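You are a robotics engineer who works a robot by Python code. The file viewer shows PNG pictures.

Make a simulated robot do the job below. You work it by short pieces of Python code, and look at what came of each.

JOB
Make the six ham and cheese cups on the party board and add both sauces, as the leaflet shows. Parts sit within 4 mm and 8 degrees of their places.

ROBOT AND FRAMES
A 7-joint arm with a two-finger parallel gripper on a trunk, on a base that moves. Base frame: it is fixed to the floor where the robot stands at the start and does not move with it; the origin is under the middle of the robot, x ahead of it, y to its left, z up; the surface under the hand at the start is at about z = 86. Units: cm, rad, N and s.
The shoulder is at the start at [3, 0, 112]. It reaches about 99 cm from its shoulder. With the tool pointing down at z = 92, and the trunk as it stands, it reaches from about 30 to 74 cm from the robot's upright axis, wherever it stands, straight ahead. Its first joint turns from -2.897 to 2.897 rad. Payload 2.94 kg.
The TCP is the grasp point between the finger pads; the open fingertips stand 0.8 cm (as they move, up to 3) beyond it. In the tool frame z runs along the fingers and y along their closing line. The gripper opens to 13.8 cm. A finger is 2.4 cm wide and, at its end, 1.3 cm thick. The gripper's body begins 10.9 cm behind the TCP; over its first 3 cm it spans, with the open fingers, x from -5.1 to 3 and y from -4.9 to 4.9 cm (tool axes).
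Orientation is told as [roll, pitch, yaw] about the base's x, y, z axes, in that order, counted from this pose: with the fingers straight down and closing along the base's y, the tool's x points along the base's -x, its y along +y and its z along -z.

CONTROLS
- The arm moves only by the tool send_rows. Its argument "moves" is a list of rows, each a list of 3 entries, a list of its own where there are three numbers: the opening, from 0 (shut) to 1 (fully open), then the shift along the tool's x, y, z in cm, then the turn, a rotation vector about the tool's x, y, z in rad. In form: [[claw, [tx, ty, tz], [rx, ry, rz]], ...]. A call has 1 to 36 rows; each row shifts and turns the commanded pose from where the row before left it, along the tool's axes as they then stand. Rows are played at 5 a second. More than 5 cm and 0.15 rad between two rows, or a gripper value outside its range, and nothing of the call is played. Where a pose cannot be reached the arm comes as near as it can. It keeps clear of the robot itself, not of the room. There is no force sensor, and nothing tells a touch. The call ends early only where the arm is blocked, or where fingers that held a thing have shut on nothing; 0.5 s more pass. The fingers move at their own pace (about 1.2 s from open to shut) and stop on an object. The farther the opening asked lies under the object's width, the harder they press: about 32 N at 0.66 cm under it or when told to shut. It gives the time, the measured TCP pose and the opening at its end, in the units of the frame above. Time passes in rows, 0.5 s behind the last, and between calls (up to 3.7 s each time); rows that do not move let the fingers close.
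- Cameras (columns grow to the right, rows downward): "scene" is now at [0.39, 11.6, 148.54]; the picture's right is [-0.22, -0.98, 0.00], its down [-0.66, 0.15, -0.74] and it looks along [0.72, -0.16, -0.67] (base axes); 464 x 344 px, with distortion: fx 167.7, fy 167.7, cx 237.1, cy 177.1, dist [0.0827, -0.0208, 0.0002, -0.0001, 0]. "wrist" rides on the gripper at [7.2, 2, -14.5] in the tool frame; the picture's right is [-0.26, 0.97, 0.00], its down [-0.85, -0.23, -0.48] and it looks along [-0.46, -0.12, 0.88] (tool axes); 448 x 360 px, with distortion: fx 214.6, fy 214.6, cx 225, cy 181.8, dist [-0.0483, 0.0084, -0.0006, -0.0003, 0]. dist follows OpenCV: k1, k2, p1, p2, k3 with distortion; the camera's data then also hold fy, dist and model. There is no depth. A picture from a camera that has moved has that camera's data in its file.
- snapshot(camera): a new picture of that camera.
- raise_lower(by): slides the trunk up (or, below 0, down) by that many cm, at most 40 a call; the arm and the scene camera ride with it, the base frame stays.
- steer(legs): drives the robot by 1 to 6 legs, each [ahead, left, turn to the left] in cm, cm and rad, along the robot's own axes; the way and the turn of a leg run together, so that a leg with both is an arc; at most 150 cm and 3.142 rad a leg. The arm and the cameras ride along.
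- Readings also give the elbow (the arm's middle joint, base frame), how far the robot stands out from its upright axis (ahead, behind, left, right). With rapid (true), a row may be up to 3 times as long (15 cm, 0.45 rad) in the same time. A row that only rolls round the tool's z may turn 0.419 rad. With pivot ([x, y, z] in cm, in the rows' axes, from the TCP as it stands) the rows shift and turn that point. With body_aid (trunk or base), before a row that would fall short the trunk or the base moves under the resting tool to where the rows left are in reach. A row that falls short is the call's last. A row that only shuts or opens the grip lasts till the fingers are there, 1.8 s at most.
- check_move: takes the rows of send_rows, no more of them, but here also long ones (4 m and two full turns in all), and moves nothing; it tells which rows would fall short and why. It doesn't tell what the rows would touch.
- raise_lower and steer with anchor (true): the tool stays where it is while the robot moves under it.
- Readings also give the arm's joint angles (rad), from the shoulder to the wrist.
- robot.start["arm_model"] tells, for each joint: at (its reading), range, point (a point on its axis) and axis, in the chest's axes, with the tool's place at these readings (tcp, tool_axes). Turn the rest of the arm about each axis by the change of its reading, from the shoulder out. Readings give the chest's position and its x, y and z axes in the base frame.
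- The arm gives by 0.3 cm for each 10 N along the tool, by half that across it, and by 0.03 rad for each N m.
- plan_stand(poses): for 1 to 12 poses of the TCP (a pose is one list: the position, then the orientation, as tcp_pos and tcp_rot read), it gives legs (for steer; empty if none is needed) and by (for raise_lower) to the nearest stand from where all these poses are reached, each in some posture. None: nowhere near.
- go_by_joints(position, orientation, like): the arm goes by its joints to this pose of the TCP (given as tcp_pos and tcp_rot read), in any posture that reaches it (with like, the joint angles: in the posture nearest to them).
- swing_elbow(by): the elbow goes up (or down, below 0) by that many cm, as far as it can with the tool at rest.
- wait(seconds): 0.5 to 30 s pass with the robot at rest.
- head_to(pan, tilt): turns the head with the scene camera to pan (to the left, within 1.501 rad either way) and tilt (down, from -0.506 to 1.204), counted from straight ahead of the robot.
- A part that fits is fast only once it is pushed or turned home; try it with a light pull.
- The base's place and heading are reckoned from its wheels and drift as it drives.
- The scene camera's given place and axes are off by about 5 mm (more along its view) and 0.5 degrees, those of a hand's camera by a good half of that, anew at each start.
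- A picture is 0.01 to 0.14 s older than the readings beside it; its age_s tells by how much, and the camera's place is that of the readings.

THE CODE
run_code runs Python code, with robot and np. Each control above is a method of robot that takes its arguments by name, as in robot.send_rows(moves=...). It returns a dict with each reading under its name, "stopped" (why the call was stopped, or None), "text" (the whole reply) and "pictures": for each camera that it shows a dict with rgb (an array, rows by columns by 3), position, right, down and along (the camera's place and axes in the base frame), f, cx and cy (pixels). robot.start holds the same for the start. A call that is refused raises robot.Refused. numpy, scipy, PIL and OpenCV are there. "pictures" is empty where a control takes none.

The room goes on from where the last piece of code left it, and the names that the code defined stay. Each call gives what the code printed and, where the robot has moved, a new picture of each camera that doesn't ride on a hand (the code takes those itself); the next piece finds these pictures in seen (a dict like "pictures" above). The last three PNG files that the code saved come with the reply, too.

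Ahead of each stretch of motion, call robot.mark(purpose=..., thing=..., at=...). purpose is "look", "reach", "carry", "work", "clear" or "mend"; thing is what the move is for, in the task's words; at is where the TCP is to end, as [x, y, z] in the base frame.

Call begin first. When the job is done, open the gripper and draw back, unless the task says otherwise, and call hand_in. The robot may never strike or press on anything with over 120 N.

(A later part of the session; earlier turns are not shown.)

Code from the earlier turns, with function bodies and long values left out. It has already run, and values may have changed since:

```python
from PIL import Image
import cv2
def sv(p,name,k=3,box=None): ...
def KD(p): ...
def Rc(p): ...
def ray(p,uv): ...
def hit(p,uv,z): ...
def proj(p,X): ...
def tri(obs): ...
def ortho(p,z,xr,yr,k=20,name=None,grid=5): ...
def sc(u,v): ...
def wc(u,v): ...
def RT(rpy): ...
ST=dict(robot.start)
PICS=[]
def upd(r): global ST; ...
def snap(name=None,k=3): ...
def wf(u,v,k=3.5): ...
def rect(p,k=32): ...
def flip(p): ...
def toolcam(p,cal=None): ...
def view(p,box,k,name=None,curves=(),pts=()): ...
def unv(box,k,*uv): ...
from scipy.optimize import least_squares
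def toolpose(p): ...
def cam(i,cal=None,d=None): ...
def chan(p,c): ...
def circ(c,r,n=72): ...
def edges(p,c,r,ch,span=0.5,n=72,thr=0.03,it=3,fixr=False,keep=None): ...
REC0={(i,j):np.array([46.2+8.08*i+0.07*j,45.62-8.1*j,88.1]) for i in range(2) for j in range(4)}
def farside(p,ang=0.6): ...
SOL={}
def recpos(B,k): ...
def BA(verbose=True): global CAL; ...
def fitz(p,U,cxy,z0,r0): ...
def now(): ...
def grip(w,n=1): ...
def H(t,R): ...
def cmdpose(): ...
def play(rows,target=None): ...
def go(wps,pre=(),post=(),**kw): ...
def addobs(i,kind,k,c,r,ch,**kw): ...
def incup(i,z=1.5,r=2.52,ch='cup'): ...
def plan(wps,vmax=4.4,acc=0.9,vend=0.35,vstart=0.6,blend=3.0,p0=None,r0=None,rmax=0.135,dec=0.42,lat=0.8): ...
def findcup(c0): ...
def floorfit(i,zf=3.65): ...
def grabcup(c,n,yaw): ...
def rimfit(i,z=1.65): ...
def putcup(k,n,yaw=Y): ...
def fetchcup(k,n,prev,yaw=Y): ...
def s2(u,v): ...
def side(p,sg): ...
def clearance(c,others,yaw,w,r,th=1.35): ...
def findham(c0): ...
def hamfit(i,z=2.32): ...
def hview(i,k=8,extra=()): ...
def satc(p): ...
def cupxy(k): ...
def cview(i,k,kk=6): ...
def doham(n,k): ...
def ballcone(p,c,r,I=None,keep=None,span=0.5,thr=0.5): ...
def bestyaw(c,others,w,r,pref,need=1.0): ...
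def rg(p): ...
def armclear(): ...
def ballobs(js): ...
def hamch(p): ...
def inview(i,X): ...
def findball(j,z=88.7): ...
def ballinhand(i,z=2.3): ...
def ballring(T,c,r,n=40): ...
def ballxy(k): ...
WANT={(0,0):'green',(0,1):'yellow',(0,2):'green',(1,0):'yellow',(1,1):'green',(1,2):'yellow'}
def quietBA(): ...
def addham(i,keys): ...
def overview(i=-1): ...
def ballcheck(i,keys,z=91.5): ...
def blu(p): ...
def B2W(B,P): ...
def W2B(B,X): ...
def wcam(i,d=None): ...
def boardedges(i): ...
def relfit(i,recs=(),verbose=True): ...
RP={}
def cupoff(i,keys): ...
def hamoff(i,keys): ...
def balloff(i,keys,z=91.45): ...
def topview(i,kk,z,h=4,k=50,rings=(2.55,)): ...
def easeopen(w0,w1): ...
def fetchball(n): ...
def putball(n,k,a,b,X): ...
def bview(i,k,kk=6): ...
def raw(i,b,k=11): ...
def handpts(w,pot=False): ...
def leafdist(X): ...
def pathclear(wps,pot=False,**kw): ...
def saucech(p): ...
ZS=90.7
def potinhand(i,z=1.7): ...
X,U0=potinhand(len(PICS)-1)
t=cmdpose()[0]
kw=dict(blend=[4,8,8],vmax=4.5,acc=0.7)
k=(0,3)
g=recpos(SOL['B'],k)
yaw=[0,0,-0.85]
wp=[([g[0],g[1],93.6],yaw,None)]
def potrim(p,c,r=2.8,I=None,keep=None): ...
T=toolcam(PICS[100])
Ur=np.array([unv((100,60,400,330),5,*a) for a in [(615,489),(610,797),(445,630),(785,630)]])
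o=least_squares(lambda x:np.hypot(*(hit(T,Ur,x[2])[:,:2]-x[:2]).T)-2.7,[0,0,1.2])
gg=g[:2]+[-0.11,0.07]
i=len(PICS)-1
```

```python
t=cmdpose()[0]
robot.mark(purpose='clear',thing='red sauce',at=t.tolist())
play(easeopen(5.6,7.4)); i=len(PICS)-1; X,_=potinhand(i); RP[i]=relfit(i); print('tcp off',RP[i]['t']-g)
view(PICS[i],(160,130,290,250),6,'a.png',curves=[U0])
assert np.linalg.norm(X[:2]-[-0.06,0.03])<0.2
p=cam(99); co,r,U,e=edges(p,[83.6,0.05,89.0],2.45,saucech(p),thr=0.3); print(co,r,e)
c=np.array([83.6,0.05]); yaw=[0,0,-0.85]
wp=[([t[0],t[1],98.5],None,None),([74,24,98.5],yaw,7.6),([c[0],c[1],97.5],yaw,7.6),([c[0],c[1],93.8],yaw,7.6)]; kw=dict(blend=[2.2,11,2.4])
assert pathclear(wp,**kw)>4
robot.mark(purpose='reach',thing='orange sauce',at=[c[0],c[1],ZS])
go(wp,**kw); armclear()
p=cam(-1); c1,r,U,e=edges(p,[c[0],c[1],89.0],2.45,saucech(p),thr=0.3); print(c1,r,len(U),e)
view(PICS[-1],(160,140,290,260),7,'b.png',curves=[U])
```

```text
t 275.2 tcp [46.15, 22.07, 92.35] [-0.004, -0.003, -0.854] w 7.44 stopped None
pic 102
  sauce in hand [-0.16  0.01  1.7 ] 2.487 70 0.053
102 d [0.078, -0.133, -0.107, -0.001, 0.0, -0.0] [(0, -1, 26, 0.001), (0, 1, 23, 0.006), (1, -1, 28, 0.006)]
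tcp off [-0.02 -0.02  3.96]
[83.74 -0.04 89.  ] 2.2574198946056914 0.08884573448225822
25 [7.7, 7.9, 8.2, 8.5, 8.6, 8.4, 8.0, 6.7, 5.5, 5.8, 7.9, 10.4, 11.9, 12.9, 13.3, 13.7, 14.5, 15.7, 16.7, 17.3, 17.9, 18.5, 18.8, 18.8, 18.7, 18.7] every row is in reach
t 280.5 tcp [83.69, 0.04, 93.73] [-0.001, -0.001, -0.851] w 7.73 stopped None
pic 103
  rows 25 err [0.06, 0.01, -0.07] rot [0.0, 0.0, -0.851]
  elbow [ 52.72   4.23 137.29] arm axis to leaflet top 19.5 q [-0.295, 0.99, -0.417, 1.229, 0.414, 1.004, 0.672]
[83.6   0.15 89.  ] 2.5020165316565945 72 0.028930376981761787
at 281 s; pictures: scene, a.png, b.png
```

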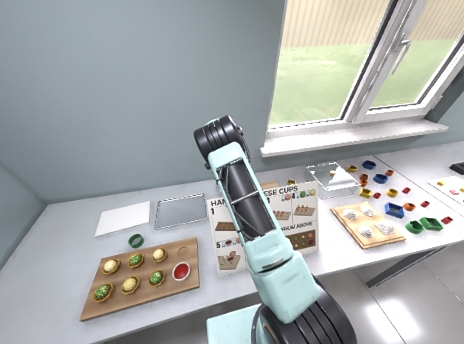

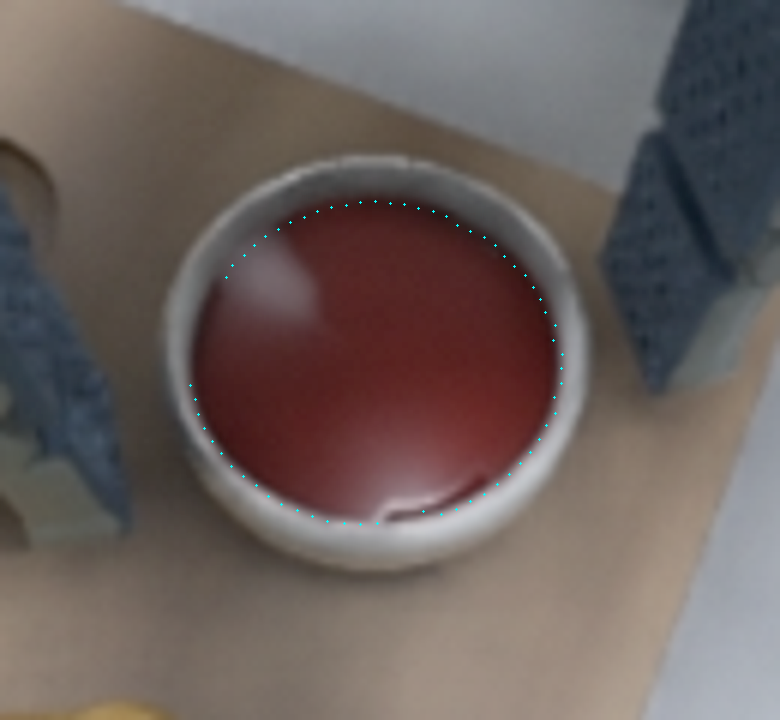

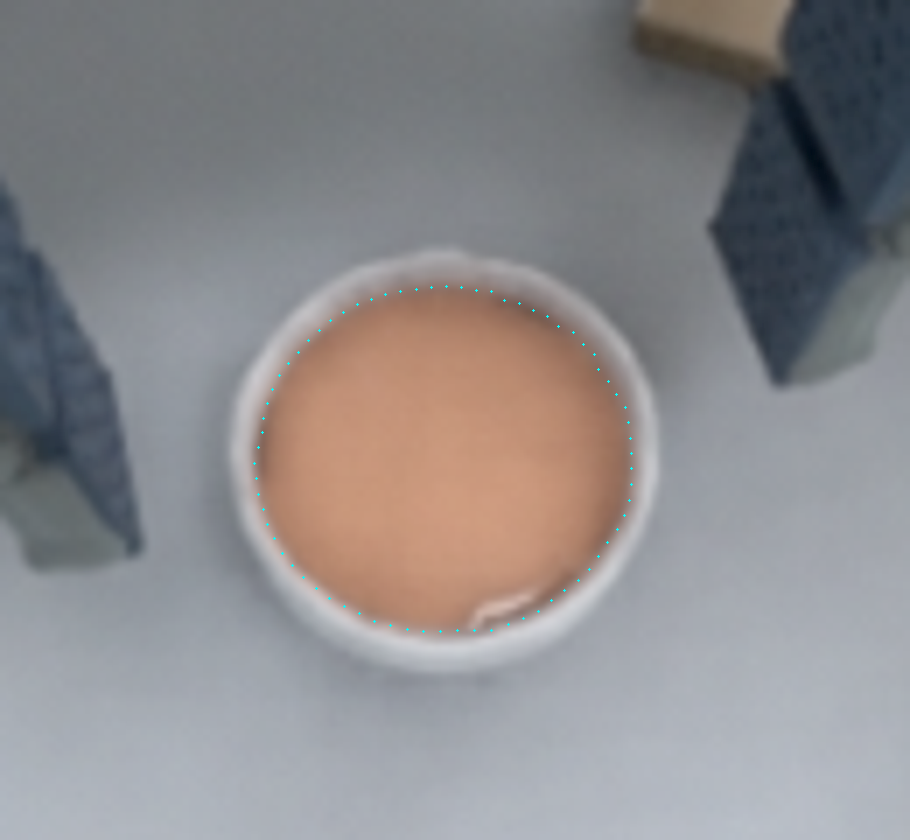

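```python
c=c1[:2]+(RT(yaw)@[0.05,0,0])[:2]
go([([c[0],c[1],ZS],yaw,None)],post=grip(5.2)); armclear()
X,U1=potinhand(len(PICS)-1); assert abs(X[0]+0.06)<0.2 and 5.4<ST['gripper_width']<5.8
t=cmdpose()[0]; k=(1,3); g=recpos(SOL['B'],k); inh=np.array([X[0]+0.06,0,0]); gg=g[:2]+[-0.07,0.05]-(RT(yaw)@inh)[:2]
wp=[([t[0],t[1],98],None,None),([76,24.5,98.5],None,None),([gg[0],gg[1],98],None,None),([gg[0],gg[1],93.6],yaw,None)]; kw=dict(blend=[3,10,2.3],acc=0.7)
assert pathclear(wp,pot=True,**kw)>4
robot.mark(purpose='carry',thing='orange sauce',at=[gg[0],gg[1],92.42])
go(wp,**kw); armclear(); i=len(PICS)-1; X,_=potinhand(i); RP[i]=relfit(i); off=RP[i]['t']+RP[i]['R']@[X[0]+0.06,0,3]-g; print('pot off',off)
view(PICS[i],(100,60,400,330),5,'a.png',curves=[U1,proj(RP[i],circ(g,1.97,48)),proj(RP[i],circ(recpos(SOL['B'],(0,3))+[0,0,3],2.7,48))])
```

```text
t 282.6 tcp [83.7, 0.14, 90.65] [0.001, -0.001, -0.851] w 5.57 stopped None
pic 104
  rows 5 err [0.1, -0.02, -0.02] rot [0.001, 0.0, -0.85]
  elbow [ 53.53   4.67 134.98] arm axis to leaflet top 17.4 q [-0.3, 1.042, -0.426, 1.229, 0.45, 0.962, 0.653]
  sauce in hand [0.05 0.02 1.7 ] 2.507 72 0.032
25 [18.7, 18.7, 18.7, 18.7, 18.8, 18.5, 18.0, 17.5, 16.8, 15.8, 15.1, 15.0, 14.8, 14.2, 12.9, 11.1, 8.5, 6.4, 5.3, 5.0, 4.9, 4.9, 4.8, 4.7, 4.6, 4.6] every row is in reach
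t 288.0 tcp [54.19, 21.97, 93.56] [-0.001, -0.001, -0.851] w 5.57 stopped None
pic 105
  rows 25 err [-0.02, -0.01, -0.02] rot [-0.0, -0.001, -0.851]
  elbow [ 34.36  14.27 148.89] arm axis to leaflet top 15.2 q [-1.021, 0.56, -0.415, 2.1, 0.417, 0.559, 1.15]
  sauce in hand [0.06 0.01 1.7 ] 2.494 72 0.053
105 d [0.136, -0.052, -0.158, -0.0, -0.001, 0.0] [(0, -1, 23, 0.016), (0, 1, 30, 0.008), (1, -1, 18, -0.014)]
pot off [ 0.04 -0.01  2.12]
at 288 s; pictures: scene, a.png
```

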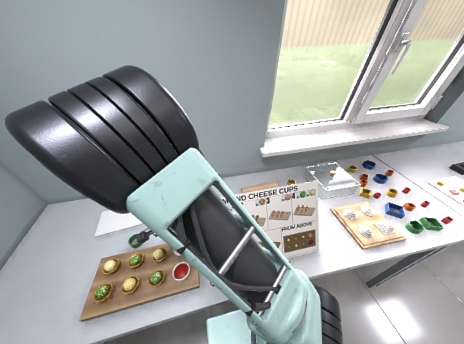

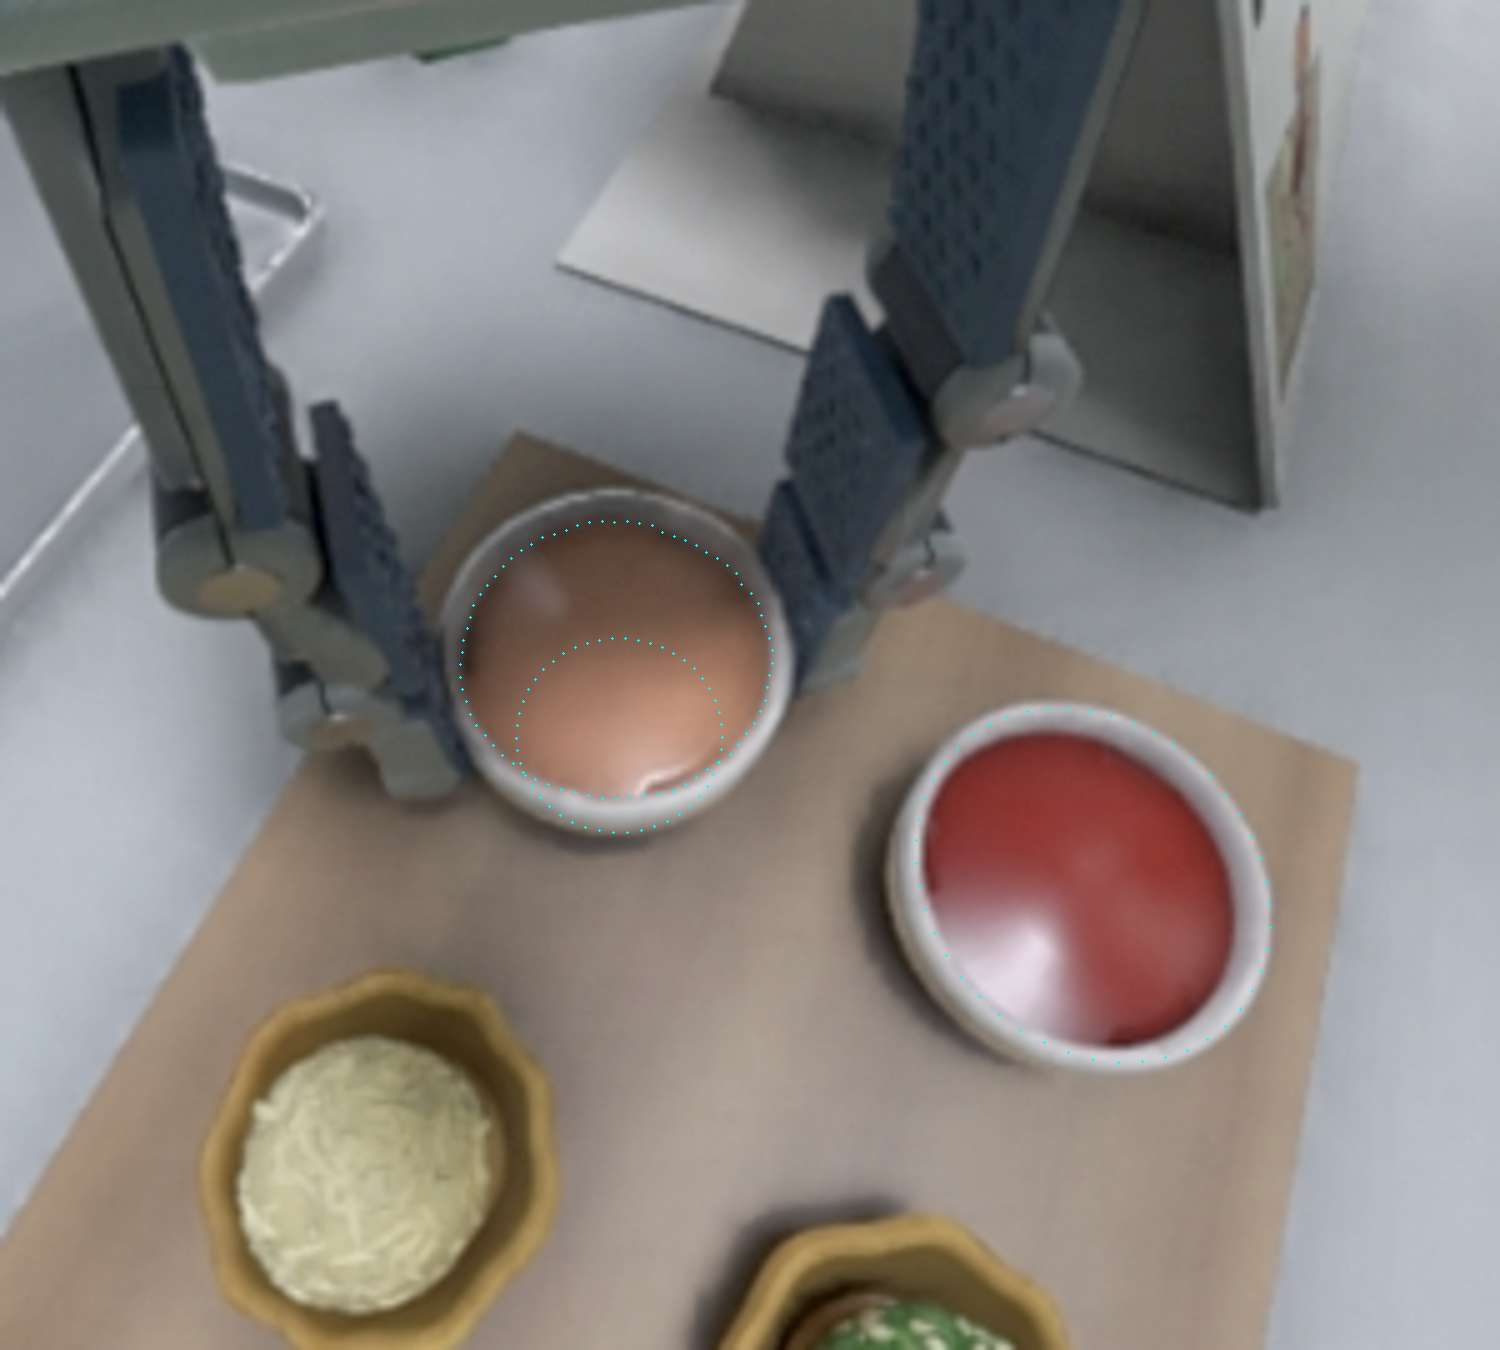

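```python
go([([gg[0]-0.03,gg[1],92.42],yaw,None)],vstart=0.4,vend=0.2,acc=0.5,dec=0.25)
i=len(PICS)-1; X,_=potinhand(i); RP[i]=relfit(i); off=RP[i]['t']+RP[i]['R']@[X[0]+0.06,0,3]-g; print('pot off',off); assert np.linalg.norm(off[:2])<0.22
robot.mark(purpose='clear',thing='orange sauce',at=[gg[0],gg[1],92.42])
play(easeopen(5.6,7.4)); i=len(PICS)-1; X,_=potinhand(i); RP[i]=relfit(i)
view(PICS[i],(100,60,400,330),5,'a.png',curves=[proj(RP[i],circ(recpos(SOL['B'],kk)+[0,0,3],2.7,48)) for kk in [(0,3),(1,3)]])
```

```text
t 288.8 tcp [54.26, 21.94, 92.49] [0.0, -0.001, -0.854] w 5.57 stopped None
pic 106
  rows 3 err [0.05, -0.06, 0.07] rot [0.001, 0.0, -0.853]
  sauce in hand [0.06 0.02 1.7 ] 2.497 71 0.057
106 d [0.108, -0.044, -0.124, -0.0, -0.001, 0.0] [(0, -1, 23, -0.002), (0, 1, 30, -0.005), (1, -1, 27, -0.004)]
pot off [ 0.06 -0.05  1.07]
t 290.2 tcp [54.24, 21.95, 92.45] [0.005, -0.002, -0.853] w 7.37 stopped None
pic 107
  sauce in hand [0.01 0.01 1.7 ] 2.494 72 0.052
107 d [0.104, -0.078, -0.125, -0.0, -0.0, 0.0] [(0, -1, 23, 0.003), (0, 1, 30, 0.013), (1, -1, 26, -0.002)]
at 290 s; pictures: scene, a.png
```

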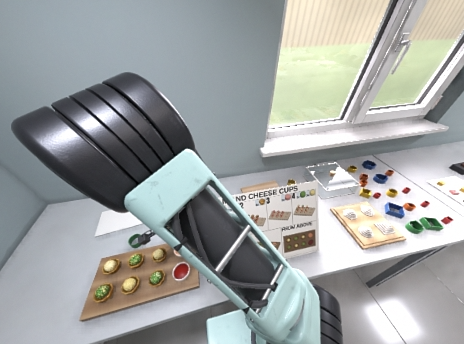

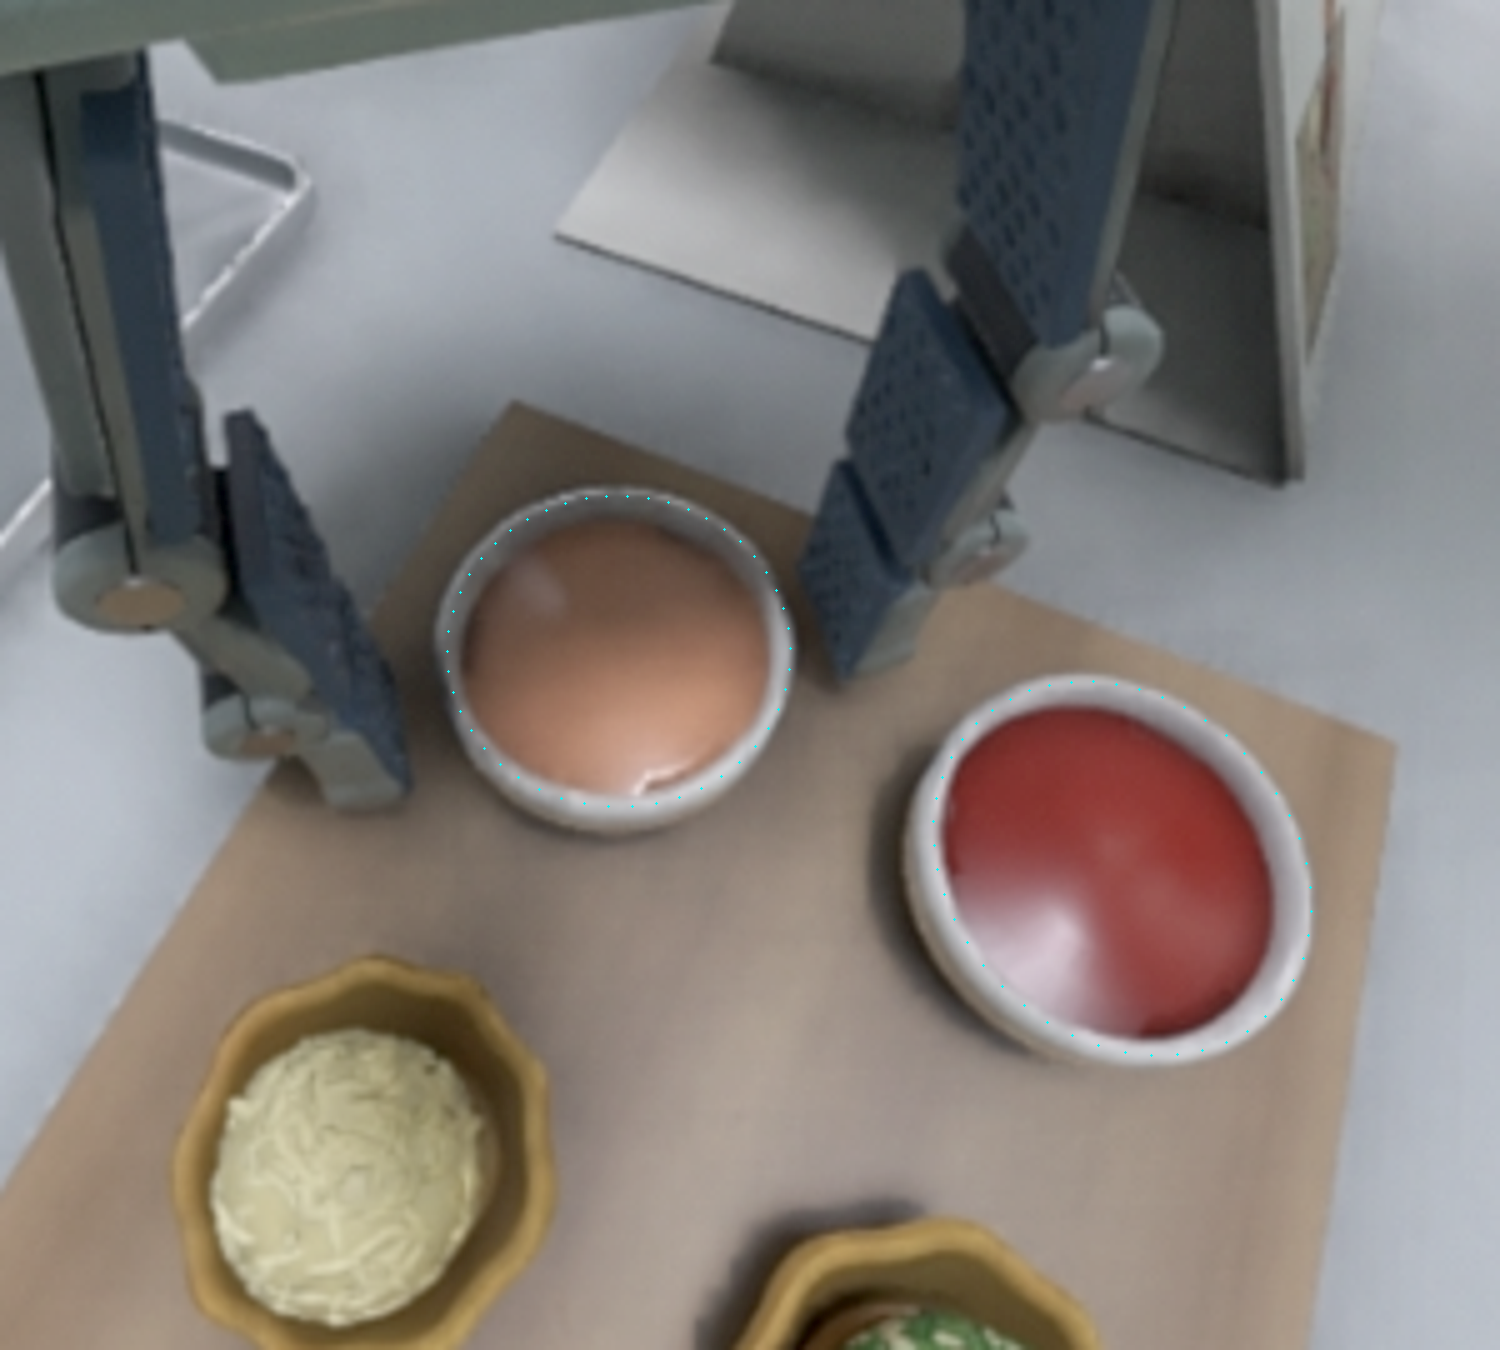

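```python
t=cmdpose()[0]
wp=[([t[0],t[1],99],None,7.6),([50.5,38,110],[0,0,-1.25],13.8)]; kw=dict(blend=[2.5]); assert pathclear(wp,**kw)>4
robot.mark(purpose='clear',thing='party board',at=[50.5,38,110])
go(wp,**kw); i=len(PICS)-1; RP[i]=relfit(i)
balloff(i,list(WANT),91.0); cupoff(i,list(WANT)); balloff(107,[(1,2)],91.0); cupoff(107,[(1,2)])
for kk in [(0,3),(1,3)]:
    c0=recpos(SOL['B'],kk); c,r,U,e=edges(RP[i],c0+[0,0,2.5],2.45,saucech(RP[i]),thr=0.3,span=0.3); print(kk,'sauce',(c-c0)[:2],round(r,2),len(U))
sv(flip(PICS[i]),'w.png',3.5)
im=ortho(RP[i],90.8,(39,61),(14,54),36)
for kk in REC0:
    c0=recpos(SOL['B'],kk); cv2.drawMarker(im,(int((54-c0[1])*36),int((61-c0[0])*36)),(0,0,255),0,12,1)
Image.fromarray(im).save('o.png')
```

```text
14 [4.6, 4.6, 4.7, 5.1, 6.2, 7.9, 10.5, 13.8, 16.7, 19.2, 21.2, 22.9, 24.1, 25.0, 25.5] every row is in reach
t 293.3 tcp [50.58, 38.04, 109.99] [0.001, -0.006, -1.252] w 13.79 stopped None
pic 108
  rows 14 err [-0.08, 0.06, -0.1] rot [-0.002, -0.002, -1.251]
108 d [0.267, -0.072, -0.126, -0.003, -0.002, 0.002] [(0, -1, 66, 0.031), (0, 1, 60, 0.028), (1, -1, 23, -0.055), (1, 1, 34, -0.009)]
  108 (0, 0) ball [ 0.19 -0.3 ] slope [ 0.12 -0.  ] 1.77 72 0.028
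  108 (0, 1) ball [0.16 0.07] slope [0.12 0.23] 1.8 72 0.033
  108 (0, 2) ball [-0.02  0.05] slope [0.13 0.47] 1.78 72 0.039
  108 (1, 0) ball [ 0.02 -0.16] slope [-0.11 -0.01] 1.79 72 0.021
  108 (1, 1) ball [0.01 0.02] slope [-0.12  0.23] 1.82 72 0.043
  108 (1, 2) ball [-0.03  0.26] slope [-0.12  0.46] 1.81 72 0.032
  108 (0, 0) cup [ 0.27 -0.09] 2.58 68 0.059
  108 (0, 1) cup [0.06 0.22] 2.37 53 0.09
  108 (0, 2) cup [ 0.02 -0.18] 2.26 48 0.073
  108 (1, 0) cup [ 0.17 -0.01] 2.59 57 0.06
  108 (1, 1) cup [0.13 0.08] 2.29 65 0.076
  108 (1, 2) cup [ 0.05 -0.05] 2.23 49 0.054
  107 (1, 2) ball [-0.05  0.21] slope [-0.2  -0.11] 1.74 71 0.029
  107 (1, 2) cup [-0.03  0.04] 2.57 72 0.055
(0, 3) sauce [ 0. -0.] 2.35 72
(1, 3) sauce [0.14 0.01] 2.42 72
at 293 s; pictures: scene, w.png, o.png
```

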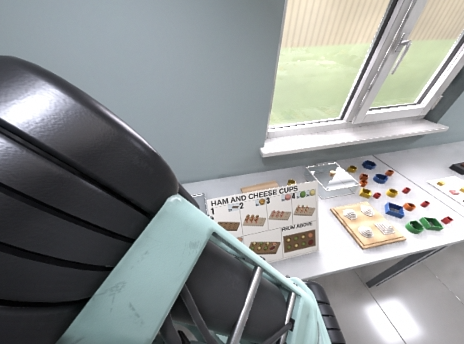

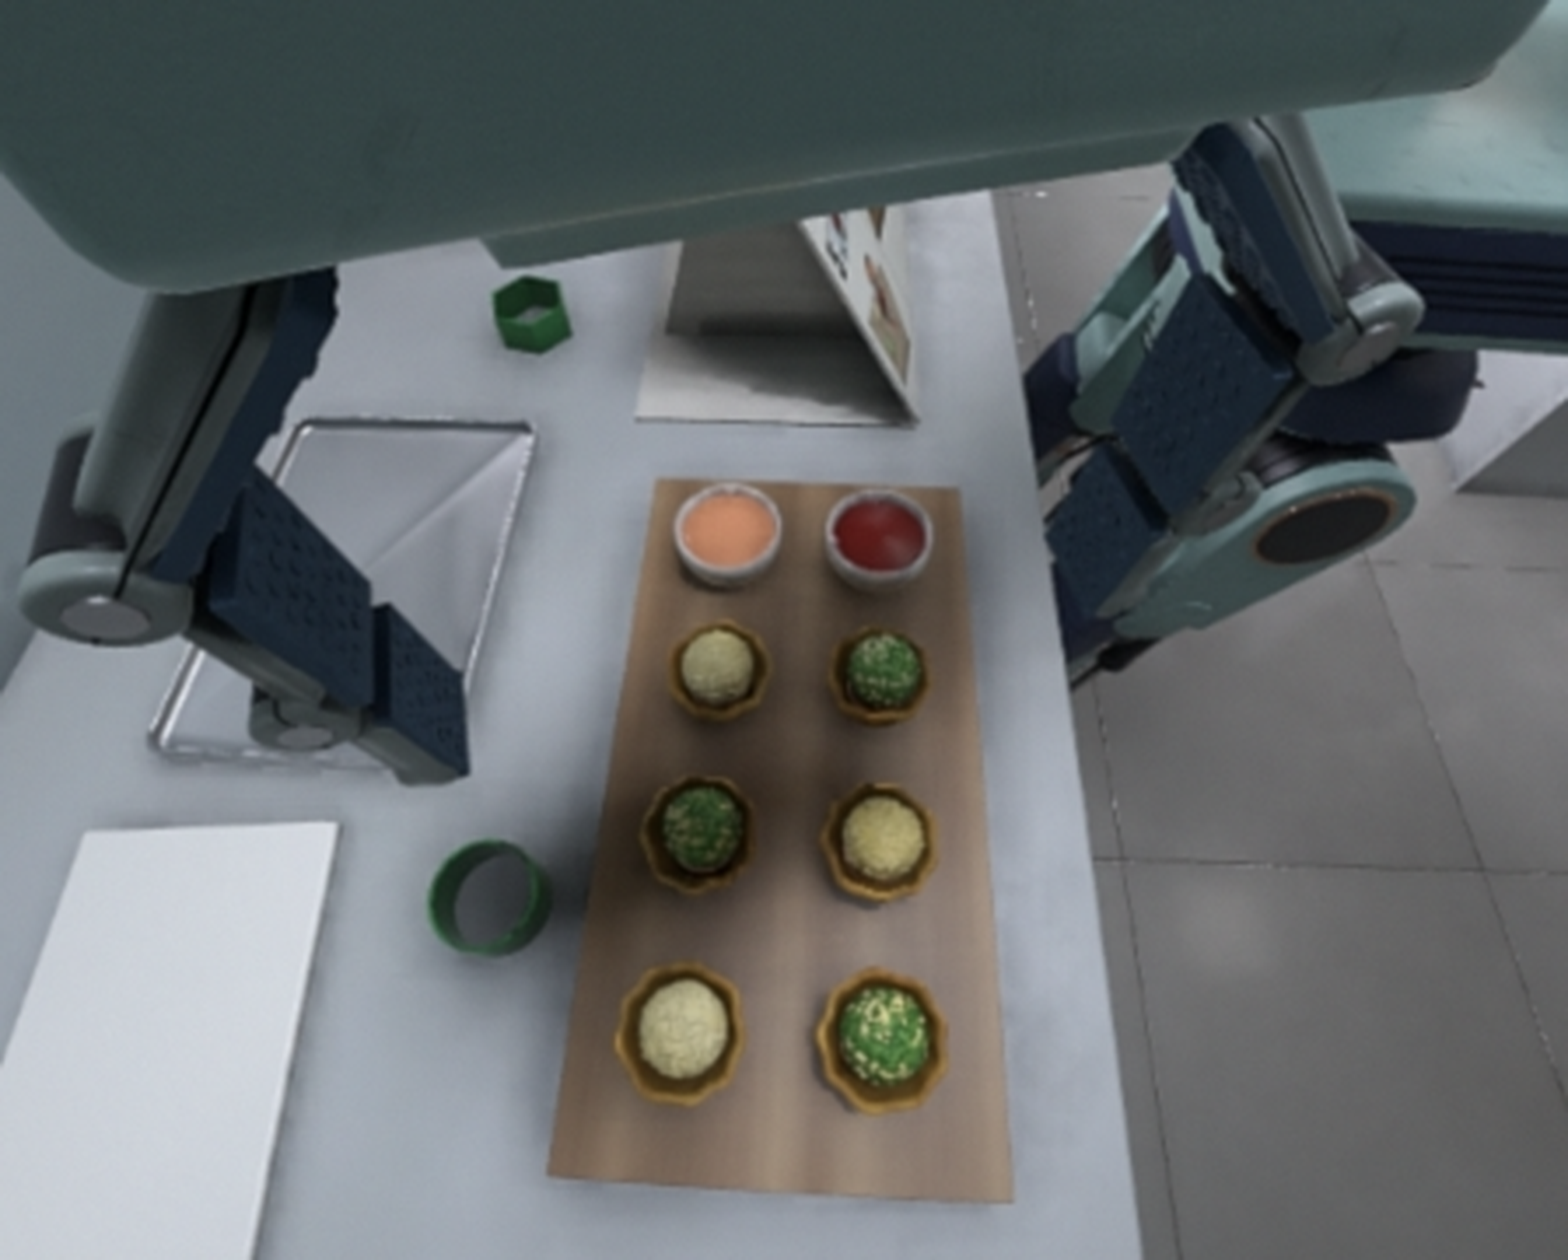

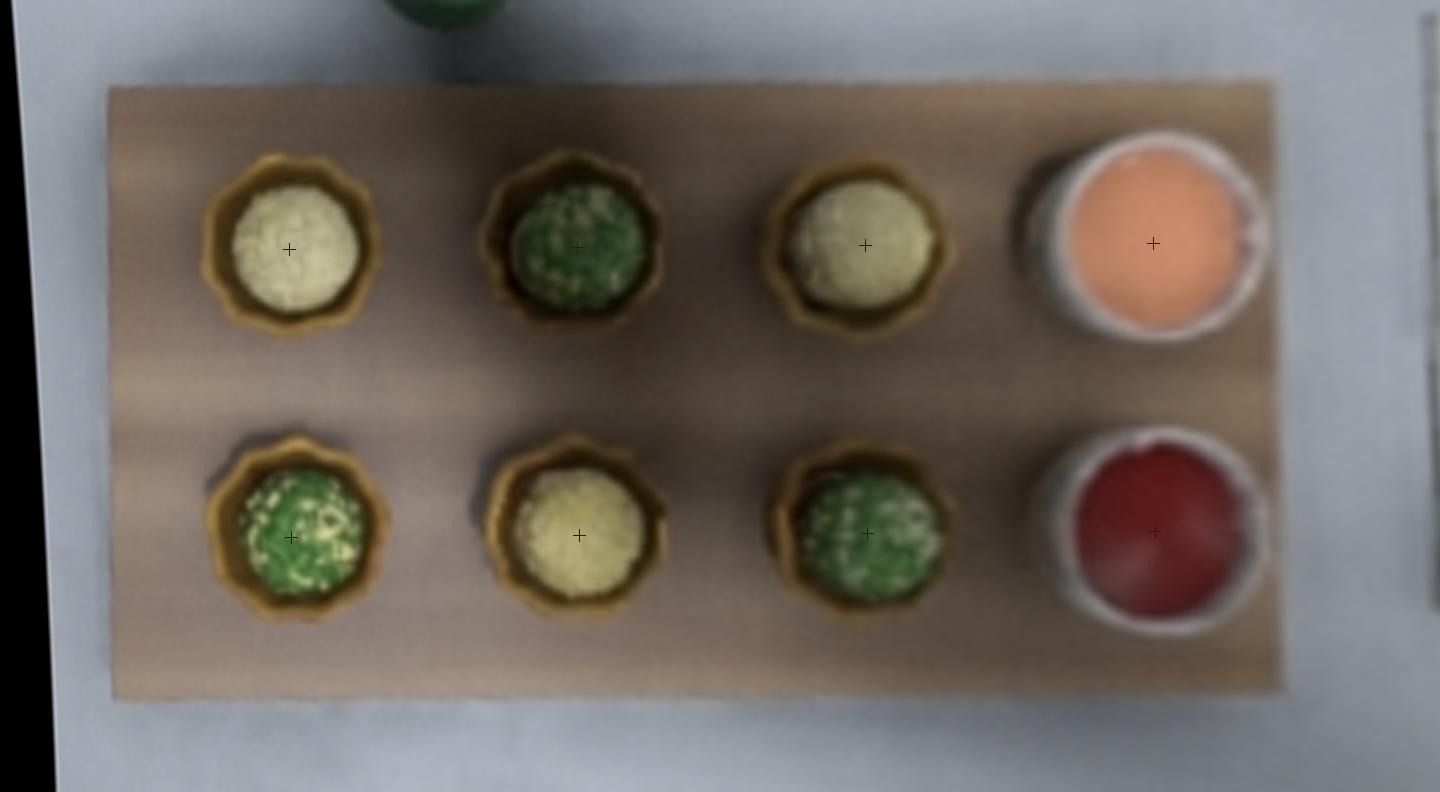

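```python
def relfit2(i,half,bias,E=None):
    E=boardedges(i) if E is None else E; B=SOL['B']
    def f(d):
        p=wcam(i,d); o=[d/np.r_[[.12]*3,[.002]*3]]
        for ax,sg,U in E:
            X=hit(p,U,B[3]); D=np.linalg.norm(X-p['position'],axis=1); o.append(((sg*W2B(B,X)[:,ax]-half[ax])/D*214-bias)/0.7)
        return np.concatenate(o)
    o=least_squares(f,np.zeros(6),loss='soft_l1'); return wcam(i,o.x),o.cost,o.x
IDS=[2,43,51,76,78,81,83,85,108]; EE={i:boardedges(i) for i in IDS}
from scipy.optimize import minimize
o=minimize(lambda x:sum(relfit2(i,x[:2],x[2],EE[i])[1] for i in IDS),[9.2,17.5,0.0],method='Nelder-Mead',options=dict(xatol=.005,fatol=.05,initial_simplex=[[9.2,17.5,0],[9.3,17.5,0],[9.2,17.6,0],[9.2,17.5,0.3]])); print(o.x,o.fun)
for i in IDS: RP[i],c_,d=relfit2(i,o.x[:2],o.x[2],EE[i]); print(i,np.round(d,3))
for kk in REC0:
    c0=recpos(SOL['B'],kk); print('rec',kk,(edges(RP[2],c0,1.97,'lum')[0]-c0)[:2])
for i in (76,78,81,108): balloff(i,[(0,0)],91.1)
balloff(108,list(WANT),91.1)
hamoff(43,[(0,0)]); cupoff(43,[(0,0)]); cupoff(78,[(0,0)]); cupoff(108,[(0,0)])
```

```text
[ 9.23 17.55  0.  ] 44.493582540028434
2 [ 0.05 -0.06 -0.02  0.   -0.   -0.  ]
43 [-0.03  0.07 -0.09  0.    0.   -0.  ]
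51 [ 0.04  0.01 -0.02  0.    0.   -0.  ]
76 [ 0.03  0.01 -0.02 -0.    0.    0.  ]
78 [ 0.01  0.11  0.   -0.    0.    0.  ]
81 [-0.06  0.04  0.    0.    0.    0.  ]
83 [ 0.04  0.04 -0.02  0.    0.    0.  ]
85 [-0.02  0.02 -0.01  0.    0.    0.  ]
108 [ 0.26 -0.05  0.03 -0.   -0.    0.  ]
rec (0, 0) [ 0.04 -0.  ]
rec (0, 1) [ 0.03 -0.01]
rec (0, 2) [ 0.02 -0.  ]
rec (0, 3) [ 0.04 -0.02]
rec (1, 0) [ 0.01 -0.01]
rec (1, 1) [0.   0.01]
rec (1, 2) [ 0.02 -0.03]
rec (1, 3) [ 0.04 -0.03]
  76 (0, 0) ball [ 0.18 -0.23] slope [-0.1  -0.02] 1.74 72 0.02
  78 (0, 0) ball [ 0.17 -0.24] slope [-0.11 -0.03] 1.73 72 0.02
  81 (0, 0) ball [ 0.12 -0.22] slope [ 0.24 -0.07] 1.74 50 0.032
  108 (0, 0) ball [ 0.18 -0.27] slope [ 0.12 -0.  ] 1.77 72 0.028
  108 (0, 0) ball [ 0.18 -0.27] slope [ 0.12 -0.  ] 1.77 72 0.028
  108 (0, 1) ball [0.15 0.08] slope [0.12 0.23] 1.8 72 0.032
  108 (0, 2) ball [-0.02  0.05] slope [0.13 0.47] 1.78 71 0.031
  108 (1, 0) ball [ 0.02 -0.12] slope [-0.11 -0.01] 1.79 72 0.021
  108 (1, 1) ball [0.02 0.04] slope [-0.12  0.23] 1.83 72 0.043
  108 (1, 2) ball [-0.02  0.27] slope [-0.12  0.46] 1.81 72 0.032
  43 (0, 0) ham [ 0.24 -0.05] 1.37 72 0.015
  43 (0, 0) cup [ 0.15 -0.07] 2.6 72 0.057
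  78 (0, 0) cup [ 0.17 -0.08] 2.6 72 0.055
  108 (0, 0) cup [ 0.24 -0.06] 2.59 67 0.059
at 293 s; pictures: none, as the robot has not moved
```

Request:
hand_in()

```text
Handed in.
```

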